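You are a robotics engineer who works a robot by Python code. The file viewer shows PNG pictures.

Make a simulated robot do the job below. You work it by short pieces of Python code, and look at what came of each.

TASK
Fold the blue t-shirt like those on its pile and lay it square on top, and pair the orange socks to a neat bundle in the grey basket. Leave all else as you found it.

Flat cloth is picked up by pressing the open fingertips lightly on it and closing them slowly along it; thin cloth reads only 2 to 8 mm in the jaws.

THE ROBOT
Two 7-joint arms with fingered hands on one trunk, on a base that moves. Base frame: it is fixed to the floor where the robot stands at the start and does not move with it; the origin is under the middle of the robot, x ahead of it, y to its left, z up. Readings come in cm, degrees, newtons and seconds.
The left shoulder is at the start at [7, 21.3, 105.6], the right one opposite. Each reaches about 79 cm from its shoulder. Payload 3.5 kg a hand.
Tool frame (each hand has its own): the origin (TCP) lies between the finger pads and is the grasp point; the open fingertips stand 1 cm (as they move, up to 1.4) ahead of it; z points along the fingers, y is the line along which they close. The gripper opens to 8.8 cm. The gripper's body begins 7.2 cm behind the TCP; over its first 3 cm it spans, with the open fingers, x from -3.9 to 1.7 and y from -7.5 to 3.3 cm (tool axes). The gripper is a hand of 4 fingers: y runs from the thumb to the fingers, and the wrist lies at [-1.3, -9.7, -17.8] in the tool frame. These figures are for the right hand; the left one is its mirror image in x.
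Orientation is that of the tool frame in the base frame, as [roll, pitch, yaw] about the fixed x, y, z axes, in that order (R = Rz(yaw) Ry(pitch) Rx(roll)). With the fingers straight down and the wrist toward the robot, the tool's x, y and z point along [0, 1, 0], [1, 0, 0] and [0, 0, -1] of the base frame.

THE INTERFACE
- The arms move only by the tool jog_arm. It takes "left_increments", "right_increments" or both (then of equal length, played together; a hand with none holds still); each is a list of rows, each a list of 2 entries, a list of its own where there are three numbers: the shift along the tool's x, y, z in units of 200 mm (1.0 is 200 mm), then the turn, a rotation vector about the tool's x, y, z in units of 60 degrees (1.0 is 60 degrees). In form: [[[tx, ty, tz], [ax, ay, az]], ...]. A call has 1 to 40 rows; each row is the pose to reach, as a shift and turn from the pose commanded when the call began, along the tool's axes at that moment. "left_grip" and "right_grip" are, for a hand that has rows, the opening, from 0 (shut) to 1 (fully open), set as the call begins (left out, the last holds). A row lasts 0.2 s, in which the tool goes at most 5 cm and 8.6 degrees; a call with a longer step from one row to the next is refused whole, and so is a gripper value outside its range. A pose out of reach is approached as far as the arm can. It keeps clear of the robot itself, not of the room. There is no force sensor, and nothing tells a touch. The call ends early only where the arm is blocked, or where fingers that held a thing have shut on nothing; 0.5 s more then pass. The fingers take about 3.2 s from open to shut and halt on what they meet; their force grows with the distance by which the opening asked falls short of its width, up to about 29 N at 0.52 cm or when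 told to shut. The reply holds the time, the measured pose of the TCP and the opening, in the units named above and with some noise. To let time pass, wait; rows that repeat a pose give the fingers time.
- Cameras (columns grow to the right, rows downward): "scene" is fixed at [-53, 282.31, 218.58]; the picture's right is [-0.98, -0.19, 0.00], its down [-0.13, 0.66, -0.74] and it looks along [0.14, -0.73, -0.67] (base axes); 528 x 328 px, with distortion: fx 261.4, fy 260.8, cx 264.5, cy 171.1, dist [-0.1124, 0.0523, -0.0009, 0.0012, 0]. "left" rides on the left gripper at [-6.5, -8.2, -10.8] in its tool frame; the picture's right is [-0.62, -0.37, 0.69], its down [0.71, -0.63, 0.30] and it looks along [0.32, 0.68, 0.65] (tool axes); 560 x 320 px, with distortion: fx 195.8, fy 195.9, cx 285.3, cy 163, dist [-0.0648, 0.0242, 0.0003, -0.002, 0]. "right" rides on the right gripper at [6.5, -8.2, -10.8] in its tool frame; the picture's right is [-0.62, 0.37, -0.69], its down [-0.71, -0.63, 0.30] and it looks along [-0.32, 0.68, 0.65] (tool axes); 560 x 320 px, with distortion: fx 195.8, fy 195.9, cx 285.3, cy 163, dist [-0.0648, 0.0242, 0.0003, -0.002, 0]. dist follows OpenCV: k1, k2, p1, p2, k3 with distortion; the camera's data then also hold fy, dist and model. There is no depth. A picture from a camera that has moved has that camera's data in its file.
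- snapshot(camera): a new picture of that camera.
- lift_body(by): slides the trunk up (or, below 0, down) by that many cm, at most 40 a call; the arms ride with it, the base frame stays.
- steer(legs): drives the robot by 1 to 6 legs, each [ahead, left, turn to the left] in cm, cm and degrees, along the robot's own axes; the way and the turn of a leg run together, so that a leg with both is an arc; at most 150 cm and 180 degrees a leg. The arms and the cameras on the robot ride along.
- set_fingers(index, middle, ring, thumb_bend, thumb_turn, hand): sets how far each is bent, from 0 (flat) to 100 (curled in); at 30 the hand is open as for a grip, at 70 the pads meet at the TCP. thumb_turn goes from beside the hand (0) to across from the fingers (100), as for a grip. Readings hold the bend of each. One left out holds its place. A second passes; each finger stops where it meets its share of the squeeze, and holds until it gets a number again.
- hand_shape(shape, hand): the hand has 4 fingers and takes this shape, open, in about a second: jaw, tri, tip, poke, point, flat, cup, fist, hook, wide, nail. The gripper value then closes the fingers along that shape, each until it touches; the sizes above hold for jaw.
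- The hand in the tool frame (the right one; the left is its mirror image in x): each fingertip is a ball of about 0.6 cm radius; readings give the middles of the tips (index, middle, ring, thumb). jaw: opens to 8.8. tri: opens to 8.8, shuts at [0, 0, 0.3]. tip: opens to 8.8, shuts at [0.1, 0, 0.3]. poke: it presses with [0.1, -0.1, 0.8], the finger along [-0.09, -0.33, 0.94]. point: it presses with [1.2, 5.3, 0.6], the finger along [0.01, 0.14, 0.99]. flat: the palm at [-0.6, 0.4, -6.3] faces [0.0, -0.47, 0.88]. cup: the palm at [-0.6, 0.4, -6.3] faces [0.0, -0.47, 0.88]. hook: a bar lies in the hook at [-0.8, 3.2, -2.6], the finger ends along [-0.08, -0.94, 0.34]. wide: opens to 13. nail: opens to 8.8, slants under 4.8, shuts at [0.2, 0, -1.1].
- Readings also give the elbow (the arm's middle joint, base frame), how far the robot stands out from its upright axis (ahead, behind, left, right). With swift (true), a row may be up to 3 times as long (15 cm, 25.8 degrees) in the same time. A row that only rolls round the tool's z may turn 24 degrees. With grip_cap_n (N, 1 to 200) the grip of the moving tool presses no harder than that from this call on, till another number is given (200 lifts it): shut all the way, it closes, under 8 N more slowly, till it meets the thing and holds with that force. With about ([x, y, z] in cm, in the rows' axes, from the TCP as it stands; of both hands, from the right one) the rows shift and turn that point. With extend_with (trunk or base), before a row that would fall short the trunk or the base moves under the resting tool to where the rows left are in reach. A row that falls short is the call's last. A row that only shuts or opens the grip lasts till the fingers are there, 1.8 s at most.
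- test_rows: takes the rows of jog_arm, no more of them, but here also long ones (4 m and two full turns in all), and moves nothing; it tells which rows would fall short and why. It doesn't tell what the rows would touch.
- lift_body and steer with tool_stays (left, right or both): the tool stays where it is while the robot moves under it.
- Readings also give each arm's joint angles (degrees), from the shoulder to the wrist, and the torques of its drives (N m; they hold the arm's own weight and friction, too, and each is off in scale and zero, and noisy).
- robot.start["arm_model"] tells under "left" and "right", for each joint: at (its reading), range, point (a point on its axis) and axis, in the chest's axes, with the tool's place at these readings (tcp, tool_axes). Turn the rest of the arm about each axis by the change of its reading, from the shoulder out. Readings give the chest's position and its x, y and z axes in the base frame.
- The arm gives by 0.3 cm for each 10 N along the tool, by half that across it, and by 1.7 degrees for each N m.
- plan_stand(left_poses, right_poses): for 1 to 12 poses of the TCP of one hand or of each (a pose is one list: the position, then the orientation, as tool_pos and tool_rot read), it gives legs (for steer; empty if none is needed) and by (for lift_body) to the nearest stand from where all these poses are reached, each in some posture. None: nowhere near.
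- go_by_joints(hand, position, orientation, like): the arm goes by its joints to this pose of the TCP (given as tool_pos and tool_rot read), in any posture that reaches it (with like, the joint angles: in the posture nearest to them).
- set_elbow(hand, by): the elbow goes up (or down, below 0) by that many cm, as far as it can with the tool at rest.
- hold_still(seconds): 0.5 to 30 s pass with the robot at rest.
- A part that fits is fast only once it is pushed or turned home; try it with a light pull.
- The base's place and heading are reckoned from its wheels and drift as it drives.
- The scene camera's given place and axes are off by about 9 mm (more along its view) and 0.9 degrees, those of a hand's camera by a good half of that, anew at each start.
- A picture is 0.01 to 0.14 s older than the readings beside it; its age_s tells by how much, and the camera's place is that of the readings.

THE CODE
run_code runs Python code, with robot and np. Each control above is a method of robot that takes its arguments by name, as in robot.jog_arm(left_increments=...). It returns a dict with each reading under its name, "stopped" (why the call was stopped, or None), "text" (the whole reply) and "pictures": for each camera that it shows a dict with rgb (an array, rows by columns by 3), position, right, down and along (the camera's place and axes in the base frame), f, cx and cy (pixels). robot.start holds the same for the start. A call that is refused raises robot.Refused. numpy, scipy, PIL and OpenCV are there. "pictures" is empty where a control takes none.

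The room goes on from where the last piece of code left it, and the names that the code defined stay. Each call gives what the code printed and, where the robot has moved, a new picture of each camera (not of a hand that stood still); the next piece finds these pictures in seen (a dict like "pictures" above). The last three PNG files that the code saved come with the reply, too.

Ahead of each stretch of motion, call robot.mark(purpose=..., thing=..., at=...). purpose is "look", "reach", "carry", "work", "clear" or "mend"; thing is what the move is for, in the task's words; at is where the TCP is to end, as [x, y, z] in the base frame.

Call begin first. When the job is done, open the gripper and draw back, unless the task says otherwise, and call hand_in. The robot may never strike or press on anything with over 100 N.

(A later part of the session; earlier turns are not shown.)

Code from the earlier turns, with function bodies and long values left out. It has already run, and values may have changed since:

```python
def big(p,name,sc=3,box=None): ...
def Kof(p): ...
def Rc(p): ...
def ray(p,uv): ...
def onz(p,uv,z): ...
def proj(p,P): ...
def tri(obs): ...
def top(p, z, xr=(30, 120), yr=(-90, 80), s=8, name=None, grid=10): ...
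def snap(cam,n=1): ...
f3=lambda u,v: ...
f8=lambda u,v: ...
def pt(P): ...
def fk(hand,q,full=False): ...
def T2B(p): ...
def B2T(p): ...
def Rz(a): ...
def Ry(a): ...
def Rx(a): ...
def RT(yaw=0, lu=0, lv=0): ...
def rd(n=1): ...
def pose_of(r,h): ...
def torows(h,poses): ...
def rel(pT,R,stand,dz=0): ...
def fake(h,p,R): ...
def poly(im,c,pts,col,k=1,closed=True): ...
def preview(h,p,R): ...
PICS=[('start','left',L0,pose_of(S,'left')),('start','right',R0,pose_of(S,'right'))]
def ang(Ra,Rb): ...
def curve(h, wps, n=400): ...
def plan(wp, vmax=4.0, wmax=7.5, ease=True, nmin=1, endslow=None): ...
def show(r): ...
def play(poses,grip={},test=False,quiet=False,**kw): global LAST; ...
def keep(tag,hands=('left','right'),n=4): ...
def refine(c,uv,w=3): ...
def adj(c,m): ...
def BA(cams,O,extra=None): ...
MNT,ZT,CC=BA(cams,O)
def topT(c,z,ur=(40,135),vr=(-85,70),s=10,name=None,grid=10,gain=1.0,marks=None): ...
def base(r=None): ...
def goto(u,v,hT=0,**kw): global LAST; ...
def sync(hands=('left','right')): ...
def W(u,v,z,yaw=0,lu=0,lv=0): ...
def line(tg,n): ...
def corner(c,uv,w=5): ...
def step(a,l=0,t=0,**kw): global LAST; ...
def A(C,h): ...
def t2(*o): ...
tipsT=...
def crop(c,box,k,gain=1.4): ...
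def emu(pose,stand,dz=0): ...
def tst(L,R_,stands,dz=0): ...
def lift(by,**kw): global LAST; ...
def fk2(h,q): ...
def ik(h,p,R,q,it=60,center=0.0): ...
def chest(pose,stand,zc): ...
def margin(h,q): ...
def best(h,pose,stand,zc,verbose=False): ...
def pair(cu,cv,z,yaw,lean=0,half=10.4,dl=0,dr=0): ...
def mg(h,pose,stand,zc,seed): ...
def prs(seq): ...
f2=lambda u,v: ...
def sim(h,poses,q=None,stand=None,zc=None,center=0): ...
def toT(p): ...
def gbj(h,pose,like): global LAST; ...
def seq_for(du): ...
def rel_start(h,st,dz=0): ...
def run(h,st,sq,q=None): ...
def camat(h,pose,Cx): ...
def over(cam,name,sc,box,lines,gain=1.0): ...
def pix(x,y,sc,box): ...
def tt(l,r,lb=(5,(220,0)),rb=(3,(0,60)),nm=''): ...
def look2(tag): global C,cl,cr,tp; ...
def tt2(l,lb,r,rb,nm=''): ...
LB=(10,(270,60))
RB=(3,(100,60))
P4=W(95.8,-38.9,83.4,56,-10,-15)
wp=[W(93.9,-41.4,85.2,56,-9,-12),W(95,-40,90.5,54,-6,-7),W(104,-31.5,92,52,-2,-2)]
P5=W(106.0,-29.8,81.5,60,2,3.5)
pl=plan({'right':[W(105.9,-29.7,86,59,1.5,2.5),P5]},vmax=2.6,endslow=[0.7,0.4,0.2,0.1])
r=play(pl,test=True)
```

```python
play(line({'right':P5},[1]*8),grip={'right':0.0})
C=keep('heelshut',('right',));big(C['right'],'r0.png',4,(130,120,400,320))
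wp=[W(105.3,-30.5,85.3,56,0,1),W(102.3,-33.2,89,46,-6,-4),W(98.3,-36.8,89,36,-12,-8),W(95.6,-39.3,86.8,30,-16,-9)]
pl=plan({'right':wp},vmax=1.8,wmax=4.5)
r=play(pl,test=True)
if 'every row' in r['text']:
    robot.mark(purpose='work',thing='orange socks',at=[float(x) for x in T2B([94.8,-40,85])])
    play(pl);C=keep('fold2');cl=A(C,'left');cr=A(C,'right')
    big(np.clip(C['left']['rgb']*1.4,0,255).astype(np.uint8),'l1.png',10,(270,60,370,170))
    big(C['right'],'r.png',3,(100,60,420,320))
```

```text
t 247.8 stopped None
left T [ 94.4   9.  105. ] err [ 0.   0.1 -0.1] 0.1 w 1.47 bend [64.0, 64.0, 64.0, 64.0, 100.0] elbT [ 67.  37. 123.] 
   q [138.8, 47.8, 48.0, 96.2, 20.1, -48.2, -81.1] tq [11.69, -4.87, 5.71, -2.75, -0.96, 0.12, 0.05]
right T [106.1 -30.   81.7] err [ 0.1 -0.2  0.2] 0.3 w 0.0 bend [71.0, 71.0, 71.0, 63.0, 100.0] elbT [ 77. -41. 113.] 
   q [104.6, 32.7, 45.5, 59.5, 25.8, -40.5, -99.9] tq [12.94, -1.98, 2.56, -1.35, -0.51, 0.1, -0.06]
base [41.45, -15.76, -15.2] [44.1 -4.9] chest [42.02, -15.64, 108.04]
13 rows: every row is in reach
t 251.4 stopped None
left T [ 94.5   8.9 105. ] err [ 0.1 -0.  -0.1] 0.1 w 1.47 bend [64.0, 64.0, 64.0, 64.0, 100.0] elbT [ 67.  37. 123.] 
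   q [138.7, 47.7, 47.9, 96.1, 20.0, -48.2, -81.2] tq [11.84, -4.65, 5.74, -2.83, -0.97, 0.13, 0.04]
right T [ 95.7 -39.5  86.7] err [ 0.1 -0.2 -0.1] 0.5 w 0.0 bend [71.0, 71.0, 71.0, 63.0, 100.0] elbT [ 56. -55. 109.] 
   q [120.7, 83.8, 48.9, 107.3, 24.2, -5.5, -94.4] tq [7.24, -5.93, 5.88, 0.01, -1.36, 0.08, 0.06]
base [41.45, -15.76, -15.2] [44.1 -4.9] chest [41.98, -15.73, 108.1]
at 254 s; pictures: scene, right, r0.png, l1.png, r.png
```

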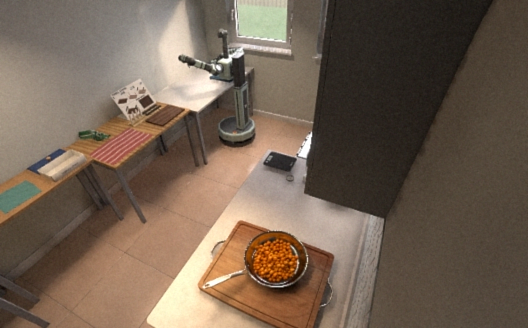

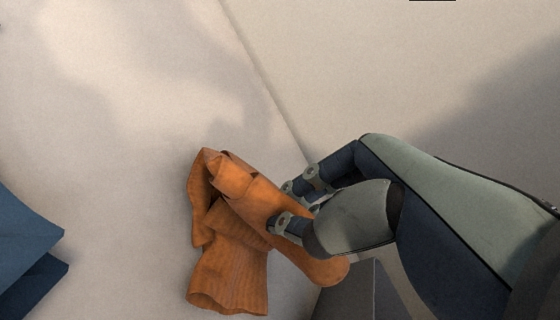

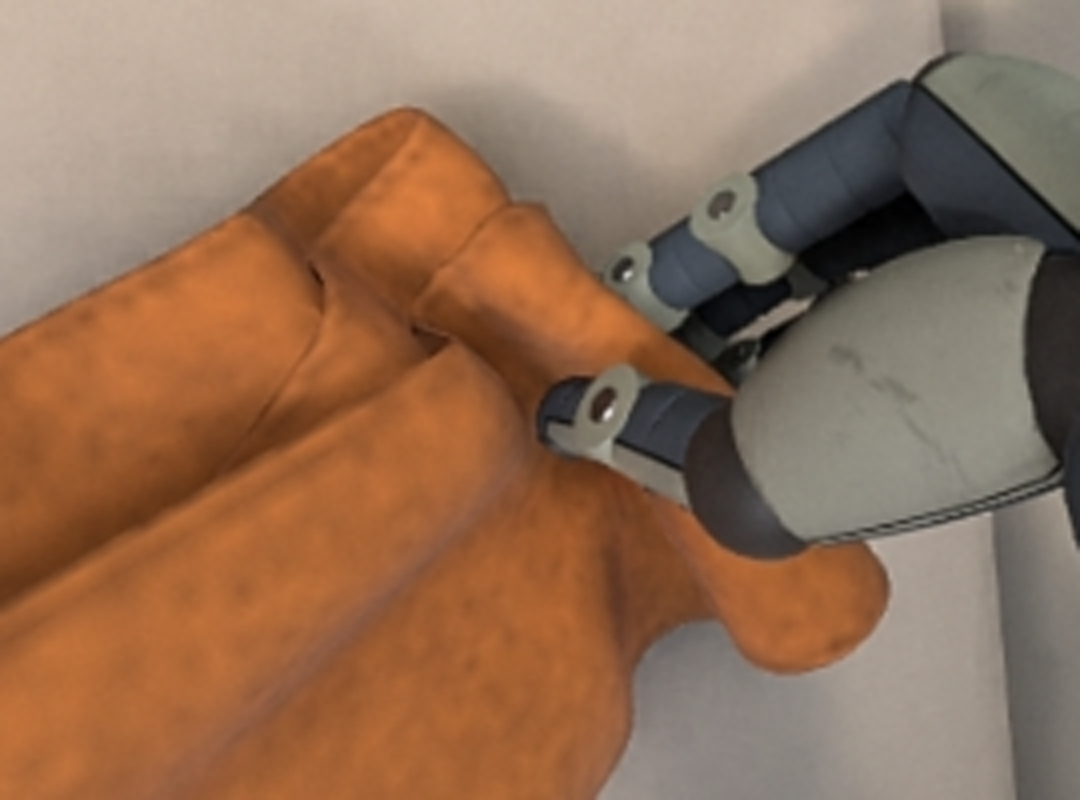

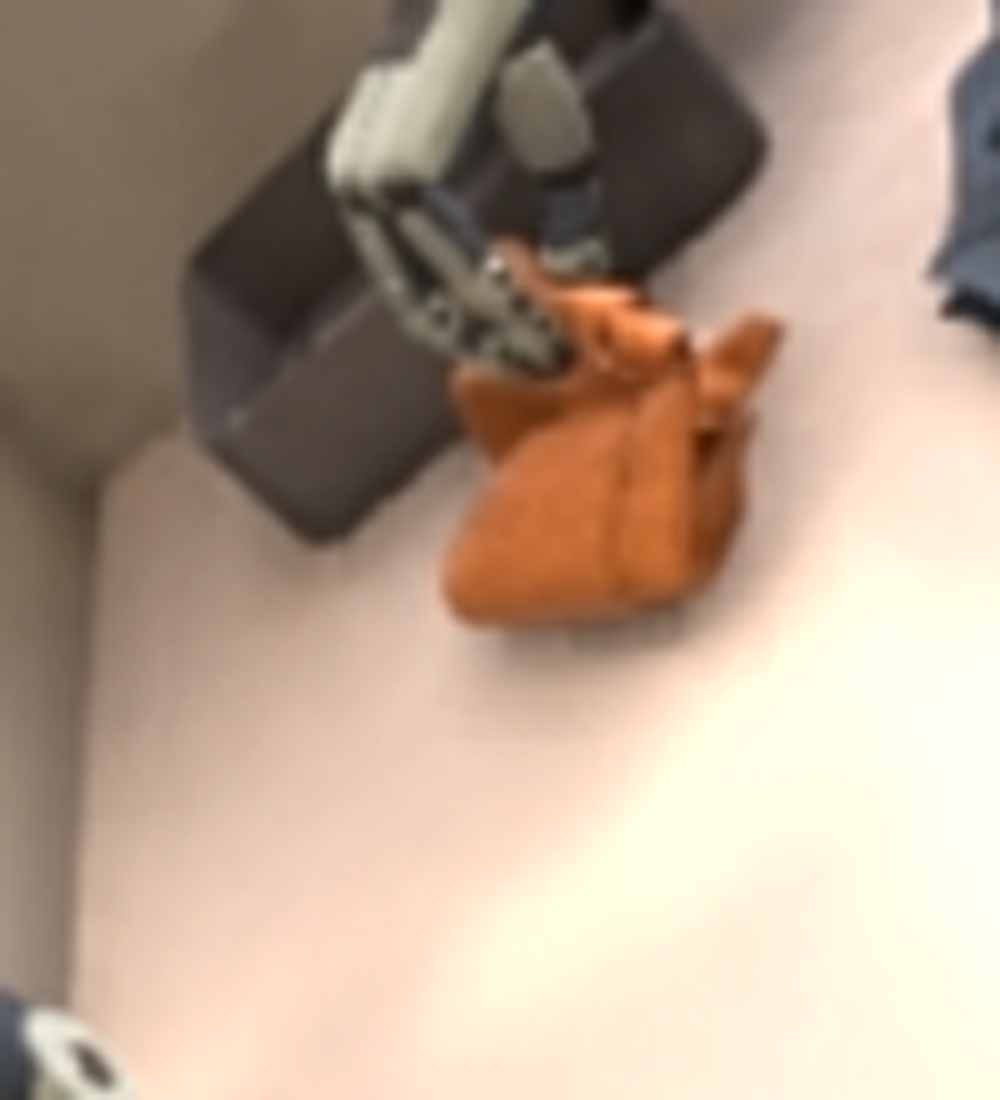

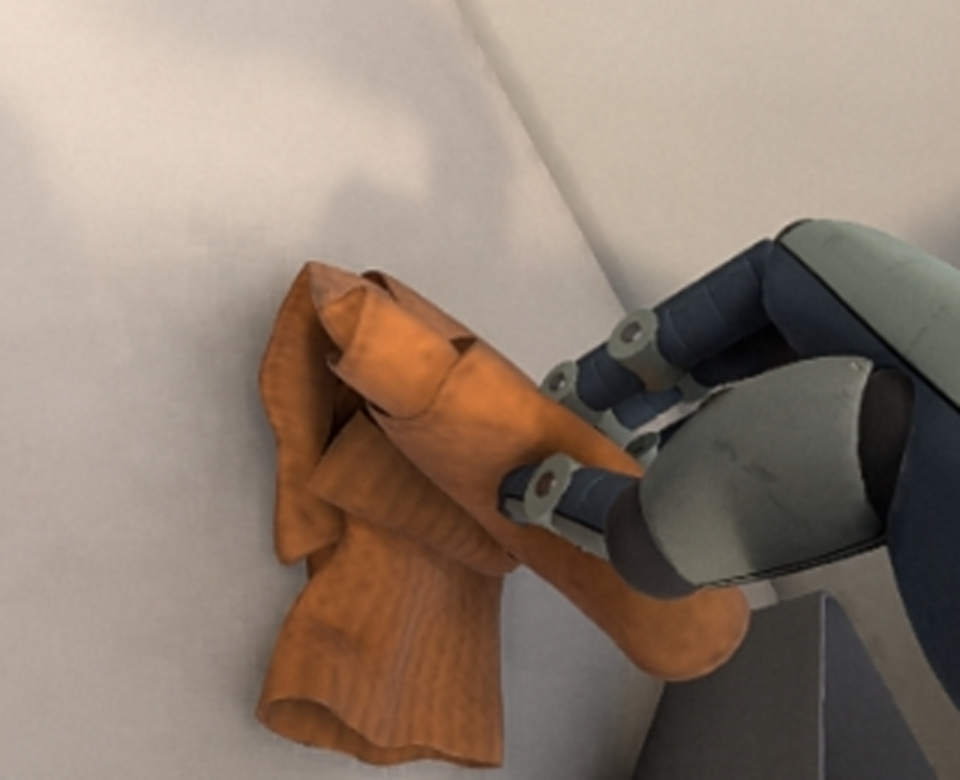

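```python
tt2((775,322),LB,(260,712),RB,'cuff corner');tt2((745,420),LB,(285,558),RB,'toe tip');tt2((685,345),LB,(325,320),RB,'flap corner');tt2((680,585),LB,(310,265),RB,'fold corner')
for p in [(500,765),(510,570),(315,490)]: print(p,B2T(onz(cr,pix(*p,*RB),82.3)))
for p in [(455,600),(560,620),(680,595)]: print(p,B2T(onz(cl,pix(*p,*LB),82.3)))
topT(cr,82,(82,110),(-54,-26),30,'rt.png',grid=2,gain=1.2,marks=tipsT('right'))
topT(cl,82,(82,110),(-54,-26),30,'lt.png',grid=2,gain=1.3,marks=tipsT('right'))
```

```text
cuff corner [ 90.2 -41.6  81.6] [array([ 0.8, -0.1]), array([ 4.6, -2.1])]
toe tip [ 92.5 -39.2  80.9] [array([ 0.8, -0. ]), array([ 3.4, -1.1])]
flap corner [ 91.9 -35.3  86.2] [array([1.1, 0.1]), array([ 5.2, -0.9])]
fold corner [ 96.  -31.9  82.2] [array([0.3, 0. ]), array([ 1.2, -0.1])]
(500, 765) [ 94.  -46.2  82.3]
(510, 570) [ 97.7 -42.8  82.3]
(315, 490) [ 92.7 -38.1  82.3]
(455, 600) [103.4 -39.7  82.3]
(560, 620) [100.  -34.4  82.3]
(680, 595) [ 96.2 -31.4  82.3]
at 254 s; pictures: rt.png, lt.png
```

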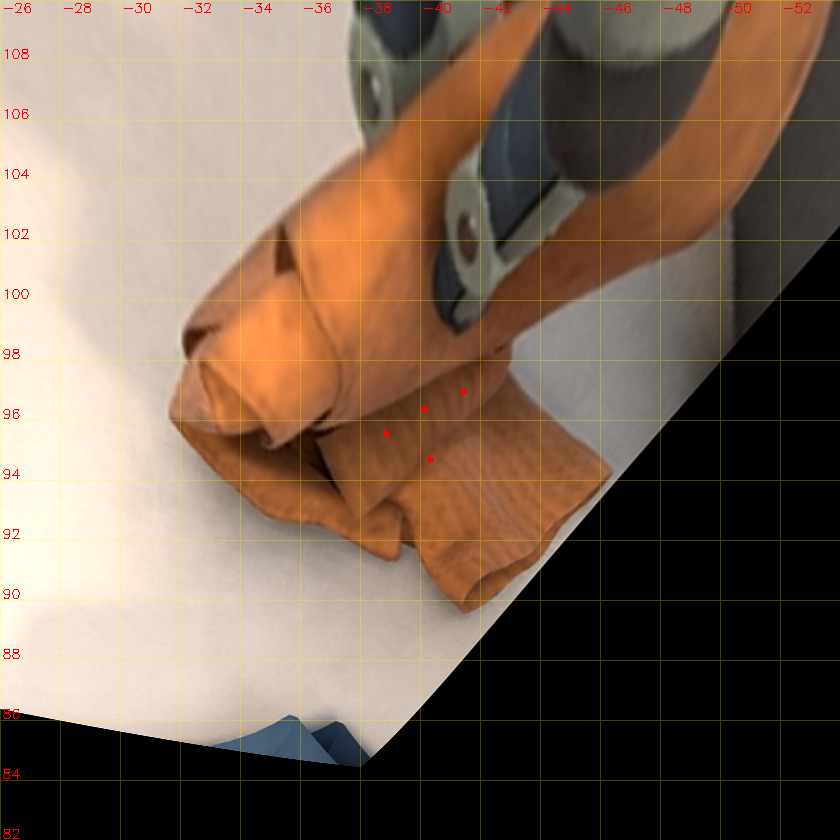

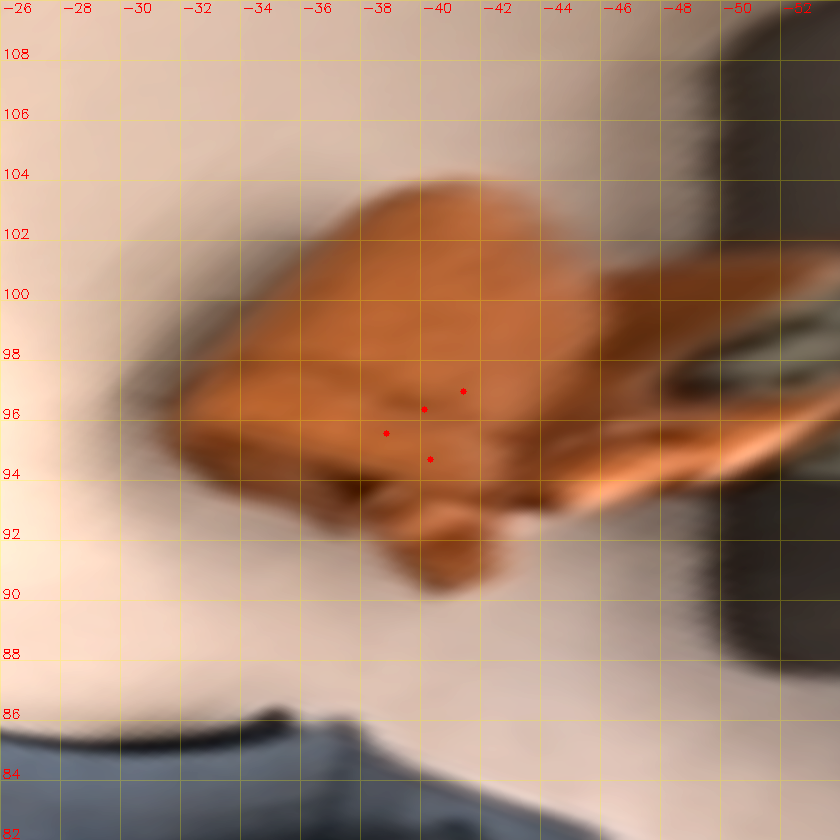

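```python
P6=W(94.2,-41.0,84.4,32,-16,-11)
c=B2T(P6[0]+P6[1]@np.array([6.5,-8.2,-10.8]));print('cam',c,'thumb base',B2T(P6[0]+P6[1]@np.array([0,-5.5,-7])))
pl=line({'right':P6},[0.2,0.5,0.8,1])
r=play(pl,test=True)
if 'every row' in r['text']:
    play(pl,quiet=True)
    play(line({'right':W(93.4,-41.6,84.2,32,-15,-10)},[0.1,0.3,0.5,0.7,0.9,1]),grip={'right':0.55})
    C=keep('fold2rel');cl=A(C,'left');cr=A(C,'right')
    big(np.clip(C['left']['rgb']*1.4,0,255).astype(np.uint8),'l1.png',10,(270,50,380,140))
    big(C['right'],'r.png',3,(100,60,420,320))
```

```text
cam [ 81.2 -41.3  92. ] thumb base [ 87.8 -44.9  89.2]
4 rows: every row is in reach
t 258.7 stopped None
left T [ 94.5   8.9 105. ] err [ 0.1 -0.  -0.1] 0.1 w 1.47 bend [64.0, 64.0, 64.0, 64.0, 100.0] elbT [ 67.  37. 123.] 
   q [138.6, 47.7, 47.9, 96.1, 20.0, -48.2, -81.2] tq [11.66, -5.05, 5.83, -2.86, -0.96, 0.13, 0.07]
right T [ 93.4 -41.8  84.2] err [-0.  -0.1 -0. ] 0.4 w 4.89 bend [48.0, 48.0, 48.0, 48.0, 100.0] elbT [ 54. -55. 108.] 
   q [119.3, 88.5, 47.0, 105.6, 23.1, -10.5, -100.5] tq [7.19, -5.35, 6.11, 0.99, -1.21, -0.07, -0.08]
base [41.45, -15.76, -15.2] [44.1 -4.9] chest [41.97, -15.74, 108.1]
at 259 s; pictures: scene, right, l1.png, r.png
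```

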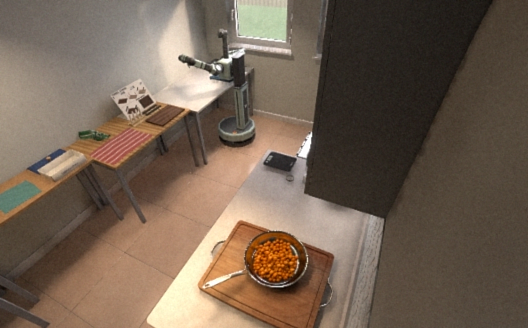

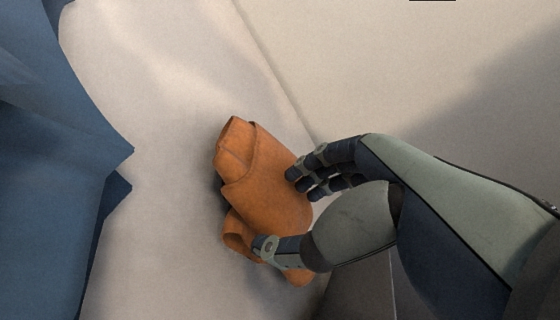

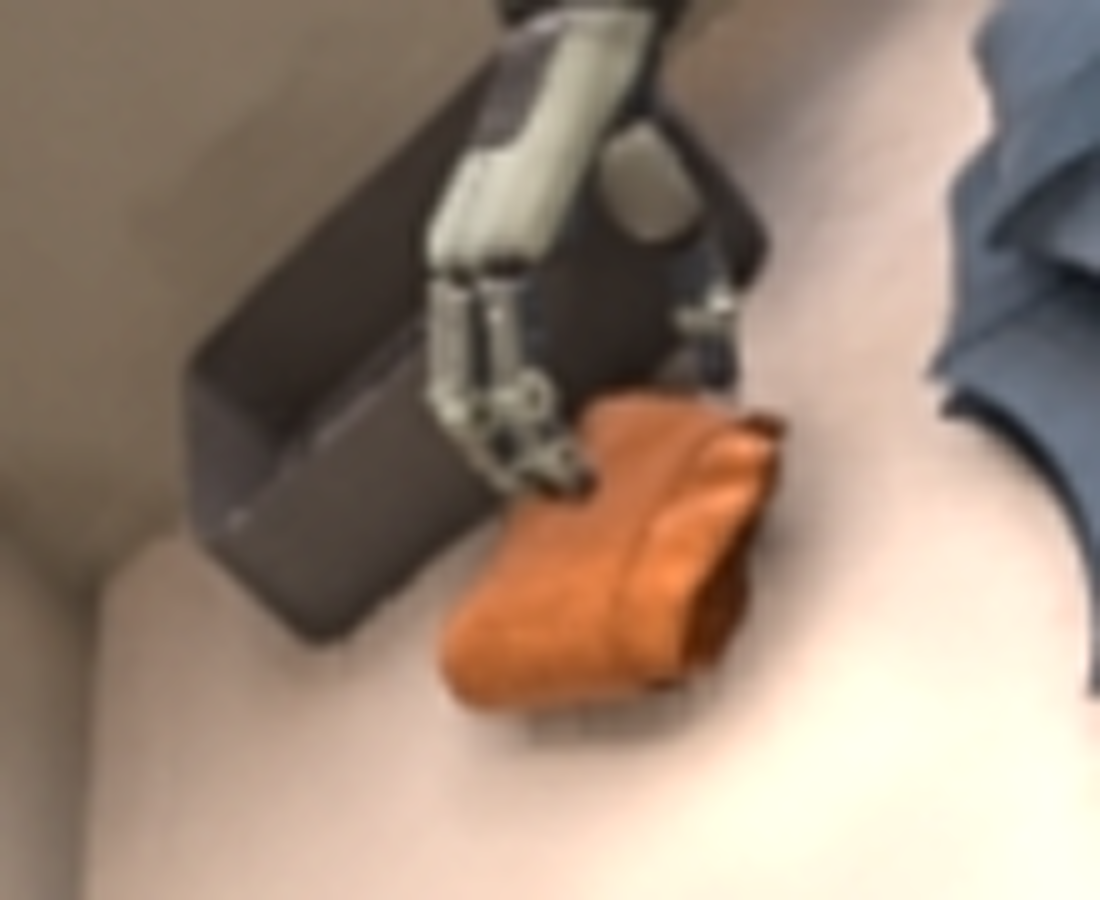

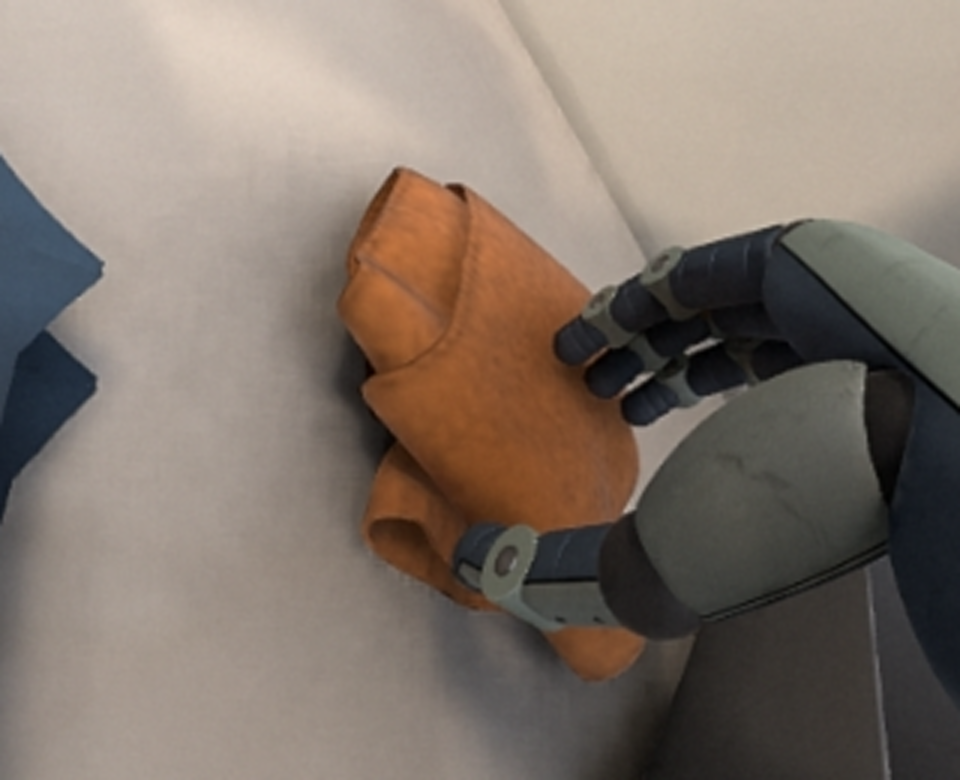

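```python
wp=[W(93.6,-41.5,87.5,33,-12,-8),W(96.8,-38.3,91,38,-3,-1)]
pl=plan({'right':wp},vmax=2.2,wmax=5)
r=play(pl,test=True)
if 'every row' in r['text']:
    robot.mark(purpose='reach',thing='orange socks',at=[float(x) for x in T2B([98.4,-36.8,82])])
    play(pl);C=keep('bundle');cl=A(C,'left');cr=A(C,'right')
    big(np.clip(C['left']['rgb']*1.4,0,255).astype(np.uint8),'l1.png',10,(270,50,380,140))
    big(C['right'],'r.png',4,(130,140,380,320))
    topT(cr,83,(82,110),(-54,-26),30,'rt.png',grid=2,gain=1.2,marks=tipsT('right'))
```

```text
7 rows: every row is in reach
t 260.8 stopped None
left T [ 94.5   8.9 105. ] err [ 0.  -0.  -0.1] 0.1 w 1.47 bend [64.0, 64.0, 64.0, 64.0, 100.0] elbT [ 67.  37. 123.] 
   q [138.7, 47.8, 47.9, 96.2, 20.1, -48.1, -81.2] tq [11.8, -4.73, 5.78, -2.87, -1.0, 0.1, 0.06]
right T [ 96.9 -38.5  91. ] err [ 0.1 -0.2 -0.1] 0.4 w 4.89 bend [48.0, 48.0, 48.0, 48.0, 100.0] elbT [ 62. -53. 115.] 
   q [126.9, 68.0, 52.5, 96.7, 44.4, -17.2, -92.9] tq [10.63, -5.87, 5.8, -0.54, -0.92, -0.04, 0.02]
base [41.45, -15.76, -15.2] [44.1 -4.9] chest [42.01, -15.73, 108.1]
at 261 s; pictures: scene, right, l1.png, r.png, rt.png
```

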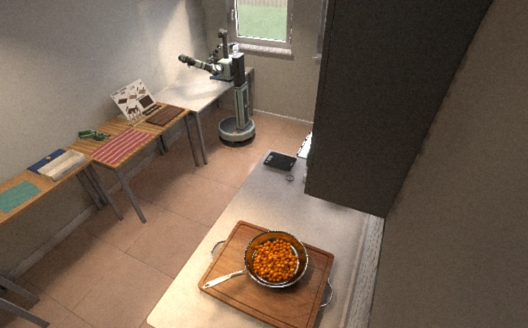

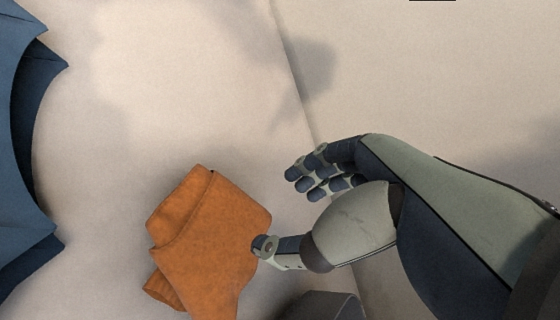

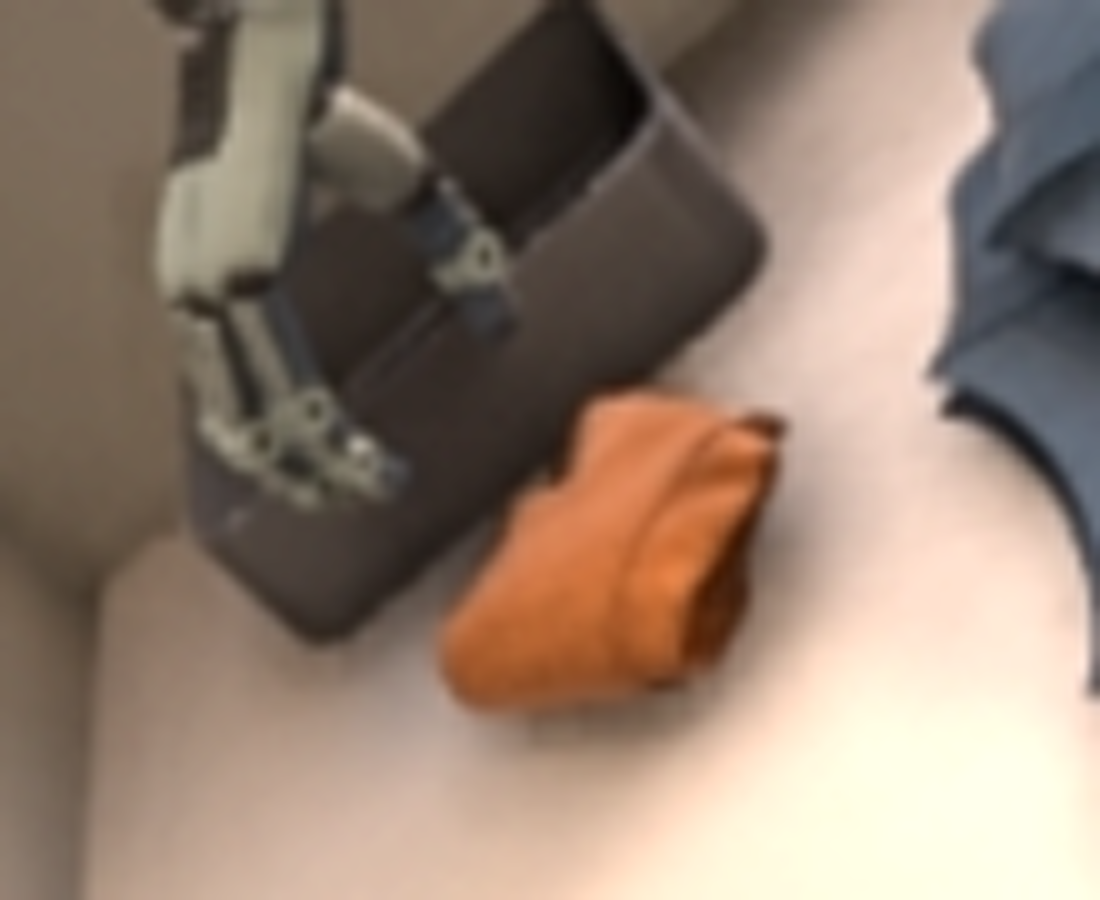

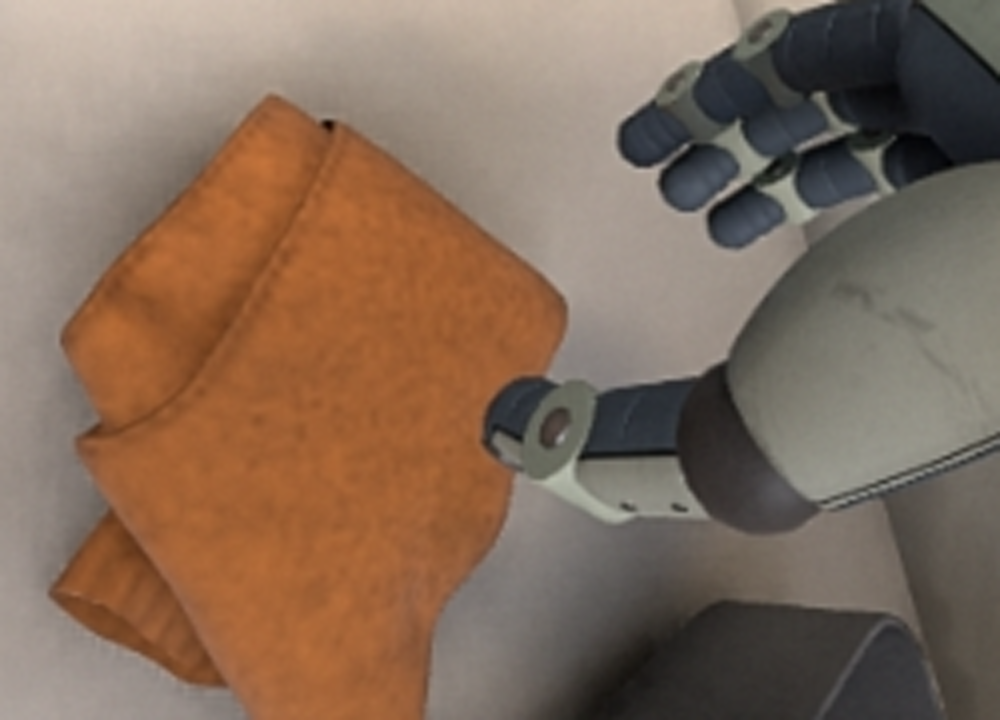

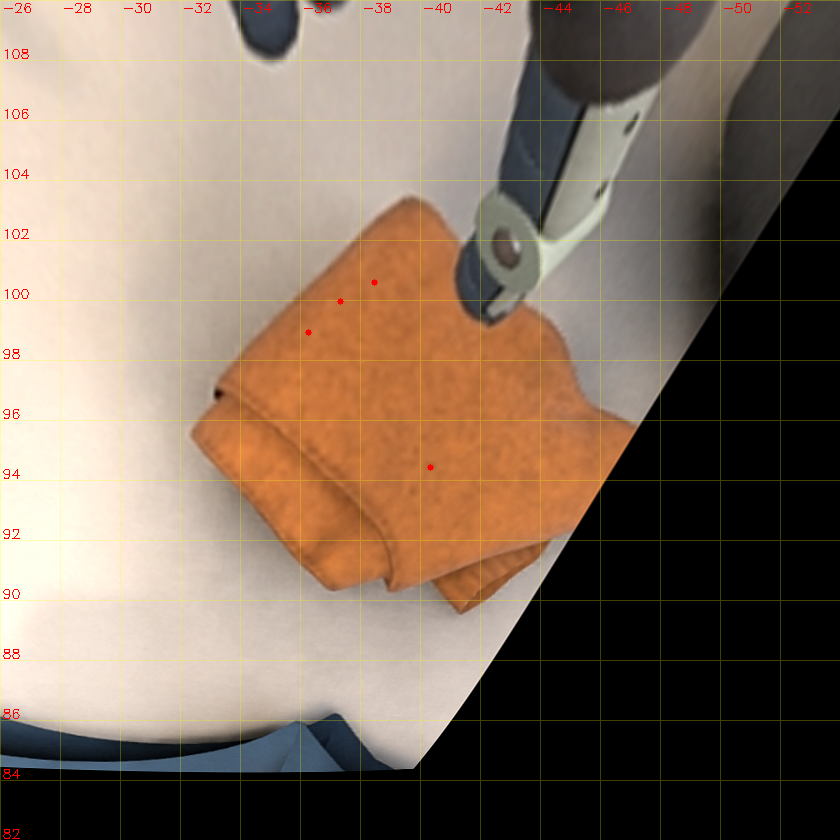

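```python
P7=W(98.5,-37.0,81.8,46,5.5,5.7)
pl=plan({'right':[W(98.5,-36.9,86.5,44,3,3.5),P7]},vmax=2.4,wmax=5,endslow=[0.7,0.4,0.2,0.1])
r=play(pl,test=True)
if 'every row' in r['text']:
    play(pl);print(tipsT('right'))
    C=keep('bpinch');cl=A(C,'left');cr=A(C,'right')
    big(np.clip(C['left']['rgb']*1.4,0,255).astype(np.uint8),'l1.png',10,(270,50,380,140))
    big(C['right'],'r.png',4,(130,120,400,320))
```

```text
8 rows: every row is in reach
t 262.7 stopped None
left T [ 94.4   9.1 105. ] err [ 0.   0.1 -0.1] 0.1 w 1.47 bend [64.0, 64.0, 64.0, 64.0, 100.0] elbT [ 67.  37. 123.] 
   q [138.6, 47.8, 47.9, 96.2, 20.0, -48.0, -81.2] tq [11.21, -5.61, 5.71, -3.05, -1.05, 0.08, 0.04]
right T [ 98.7 -37.   82.2] err [0.2 0.  0.4] 0.4 w 4.95 bend [48.0, 48.0, 48.0, 48.0, 100.0] elbT [ 70. -48. 114.] 
   q [112.1, 53.0, 50.3, 83.1, 40.0, -22.0, -98.2] tq [9.25, -3.02, 2.57, -1.19, -0.11, 0.17, -0.05]
base [41.45, -15.76, -15.2] [44.1 -4.9] chest [41.98, -15.61, 108.15]
[[100.3 -34.6  81.4]
 [101.5 -35.5  81.4]
 [102.3 -36.5  81.8]
 [ 96.5 -39.3  82.4]]
at 265 s; pictures: scene, right, l1.png, r.png
```

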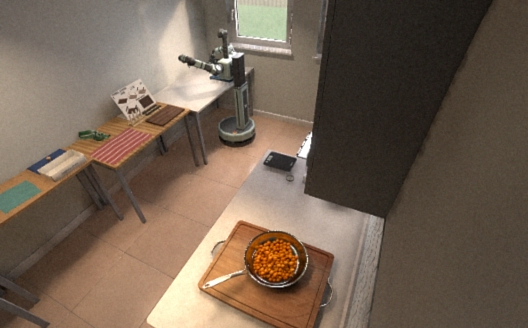

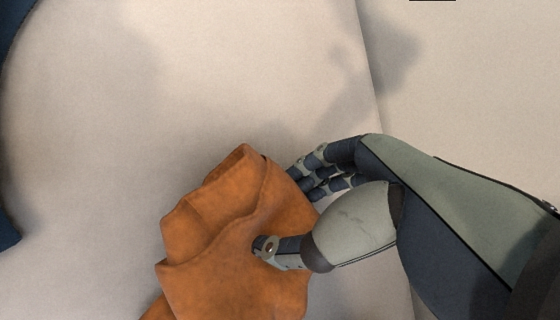

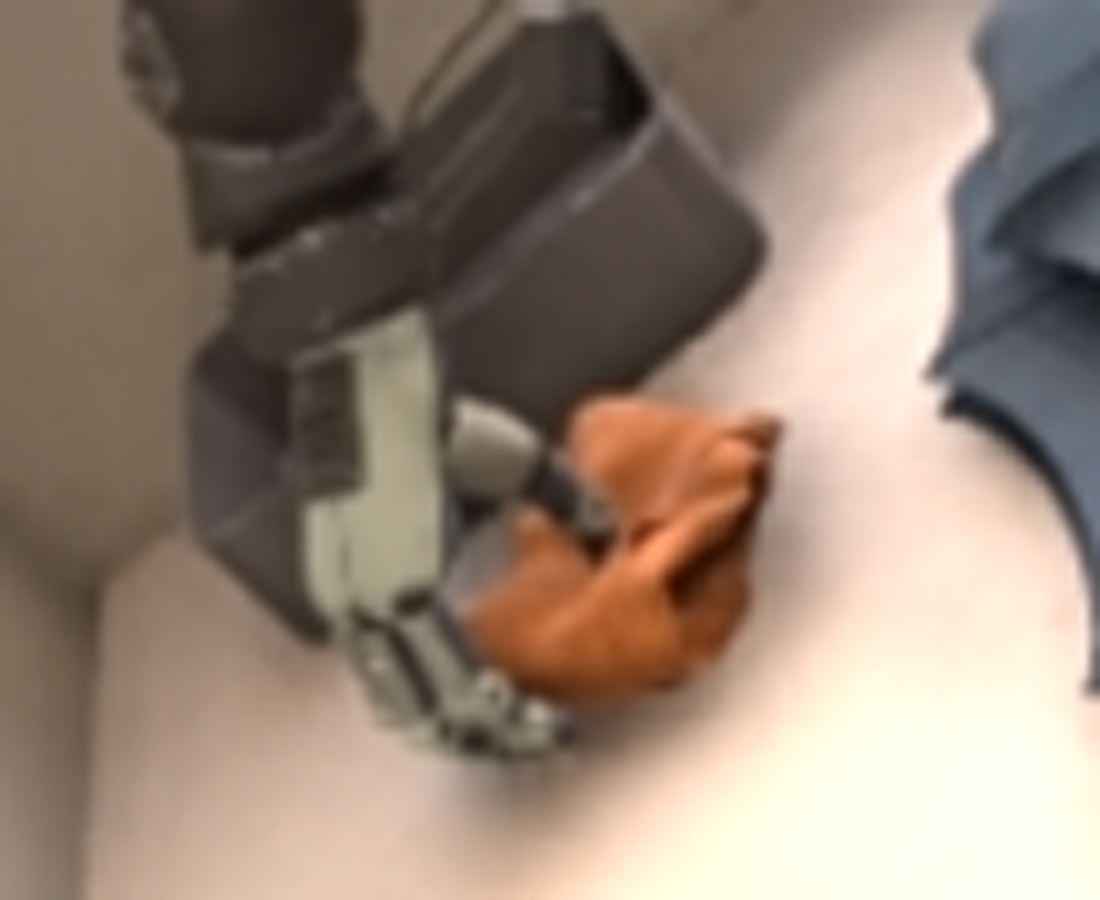

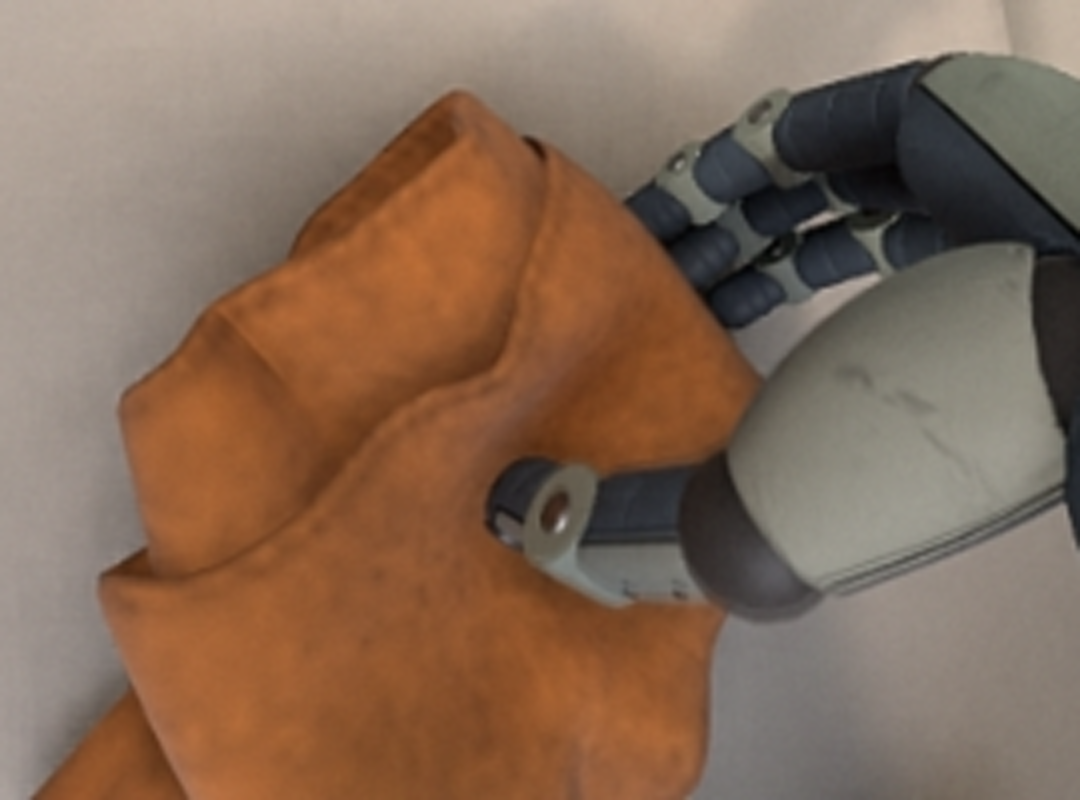

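```python
P7b=W(98.5,-37.0,81.95,46,5.5,5.7)
play(line({'right':P7b},[1]*8),grip={'right':0.0})
C=keep('bshut',('right',));big(C['right'],'r0.png',4,(130,120,400,320))
wp=[W(98.0,-37.6,86,45,2,2),W(96.5,-39.5,93,40,-5,-3),W(96,-45,101,28,-10,-1)]
rest=[W(95,-59.5,101,0,-10,6),W(95,-60,92,-3,-8,6),W(103,-60.3,83,-3,0,6)]
pl=plan({'right':wp},vmax=2.4,wmax=4.5)
r=play({'right':pl['right']+rest},test=True)
if 'every row' in r['text']:
    robot.mark(purpose='carry',thing='orange socks',at=[float(x) for x in T2B([102.5,-60.3,83])])
    play(pl);C=keep('bhang');cl=A(C,'left');cr=A(C,'right')
    big(np.clip(C['left']['rgb']*1.4,0,255).astype(np.uint8),'l1.png',9,(250,20,370,140))
    big(C['right'],'r.png',2)
```

```text
t 267.6 stopped None
left T [ 94.5   9.1 105. ] err [ 0.1  0.1 -0.1] 0.1 w 1.47 bend [64.0, 64.0, 64.0, 64.0, 100.0] elbT [ 67.  37. 123.] 
   q [138.7, 47.8, 47.9, 96.2, 20.0, -48.1, -81.2] tq [12.01, -4.56, 5.79, -2.63, -0.97, 0.12, 0.05]
right T [ 98.7 -37.   82.3] err [ 0.2 -0.   0.3] 0.4 w 1.23 bend [71.0, 71.0, 72.0, 53.0, 99.0] elbT [ 70. -48. 114.] 
   q [112.3, 53.0, 50.3, 82.9, 40.2, -22.1, -98.3] tq [9.61, -2.09, 2.59, -0.91, 0.02, 0.22, -0.1]
base [41.46, -15.76, -15.2] [44.1 -4.9] chest [42.01, -15.61, 108.14]
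14 rows: every row is in reach
t 272.2 stopped None
left T [ 94.5   8.9 105. ] err [ 0.1 -0.  -0.1] 0.1 w 1.47 bend [64.0, 64.0, 64.0, 64.0, 100.0] elbT [ 67.  37. 123.] 
   q [138.7, 47.8, 47.9, 96.1, 20.0, -48.2, -81.2] tq [11.57, -5.14, 5.74, -2.68, -0.97, 0.12, 0.05]
right T [ 96.1 -45.1 101. ] err [ 0.1 -0.1 -0.1] 0.3 w 0.0 bend [71.0, 71.0, 71.0, 60.0, 100.0] elbT [ 58. -54. 115.] 
   q [140.7, 74.8, 58.0, 92.7, 59.3, -17.1, -94.5] tq [9.09, -8.81, 5.52, -1.09, -1.07, -0.02, -0.04]
base [41.45, -15.76, -15.2] [44.1 -4.9] chest [41.99, -15.73, 108.1]
at 274 s; pictures: scene, right, r0.png, l1.png, r.png
```

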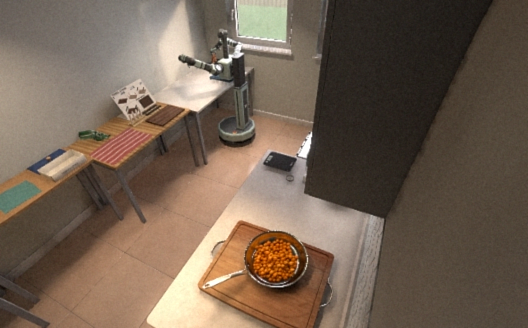

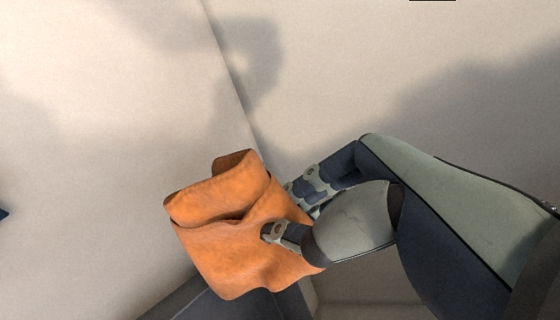

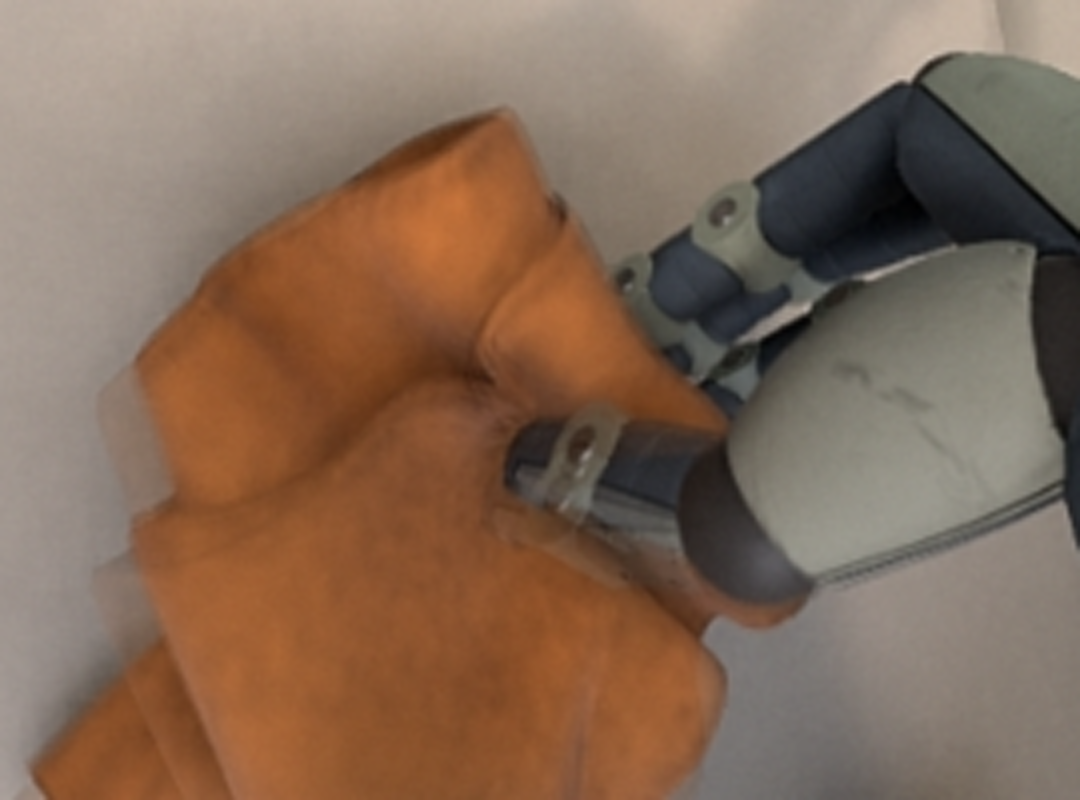

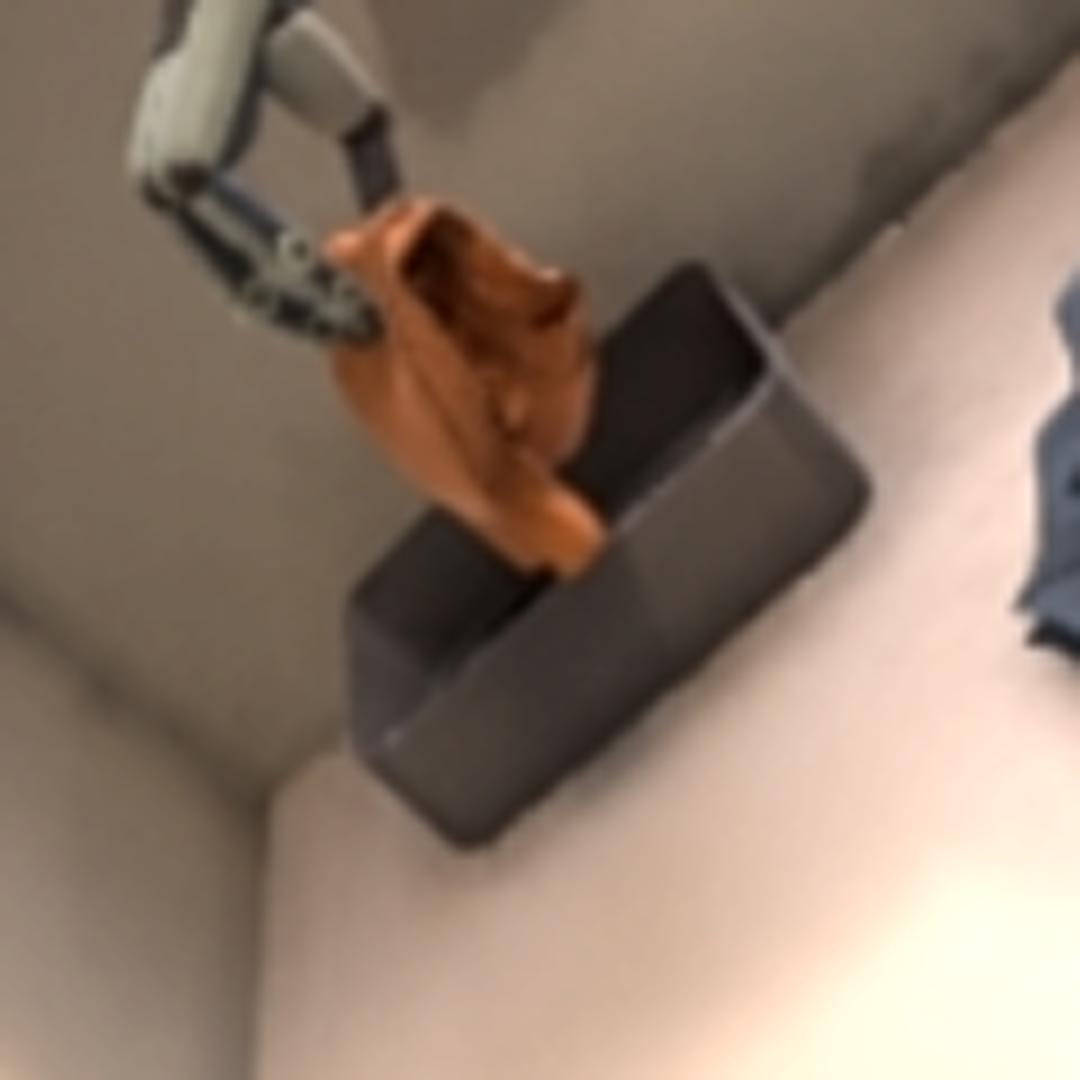

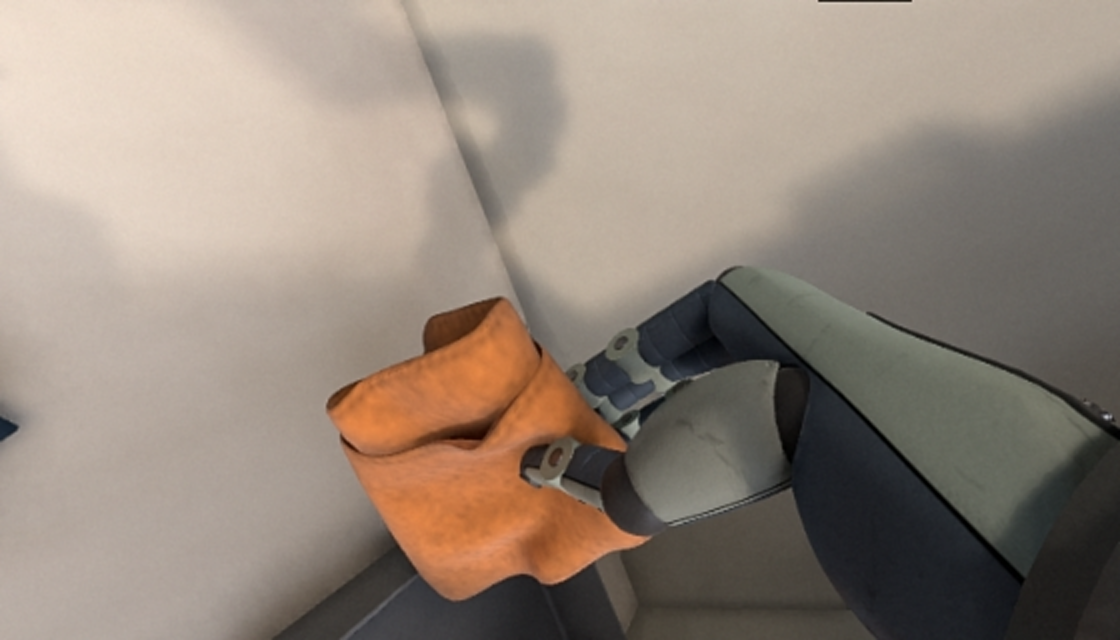

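```python
LB9=(9,(250,20))
for nm,l in [('bottom',(570,575)),('bottom2',(607,535)),('heel',(570,470)),('flap',(575,290))]:
    d=ray(cl,pix(*l,*LB9));o=np.array(cl['position']);oT=B2T(o);dT=B2T(o+d)-oT
    print(nm,[(oT+dT*(v-oT[1])/dT[1]).round(1).tolist() for v in (-42,-46,-50)])
for t in PICS:
    if t[0]=='cuff2' and t[1]=='right': c2=adj(t[2],MNT['right'])
topT(c2,88.3,(82,116),(-78,-46),22,'rim.png',grid=2,gain=2.0)
topT(c2,80.9,(82,116),(-78,-46),22,'floor.png',grid=2,gain=2.0)
```

```text
bottom [[96.4, -42.0, 91.3], [97.1, -46.0, 89.8], [97.8, -50.0, 88.3]]
bottom2 [[94.6, -42.0, 91.5], [95.2, -46.0, 90.0], [95.8, -50.0, 88.5]]
heel [[94.1, -42.0, 94.0], [94.7, -46.0, 92.7], [95.2, -50.0, 91.4]]
flap [[90.5, -42.0, 98.0], [90.8, -46.0, 97.0], [91.1, -50.0, 95.9]]
at 274 s; pictures: rim.png, floor.png
```

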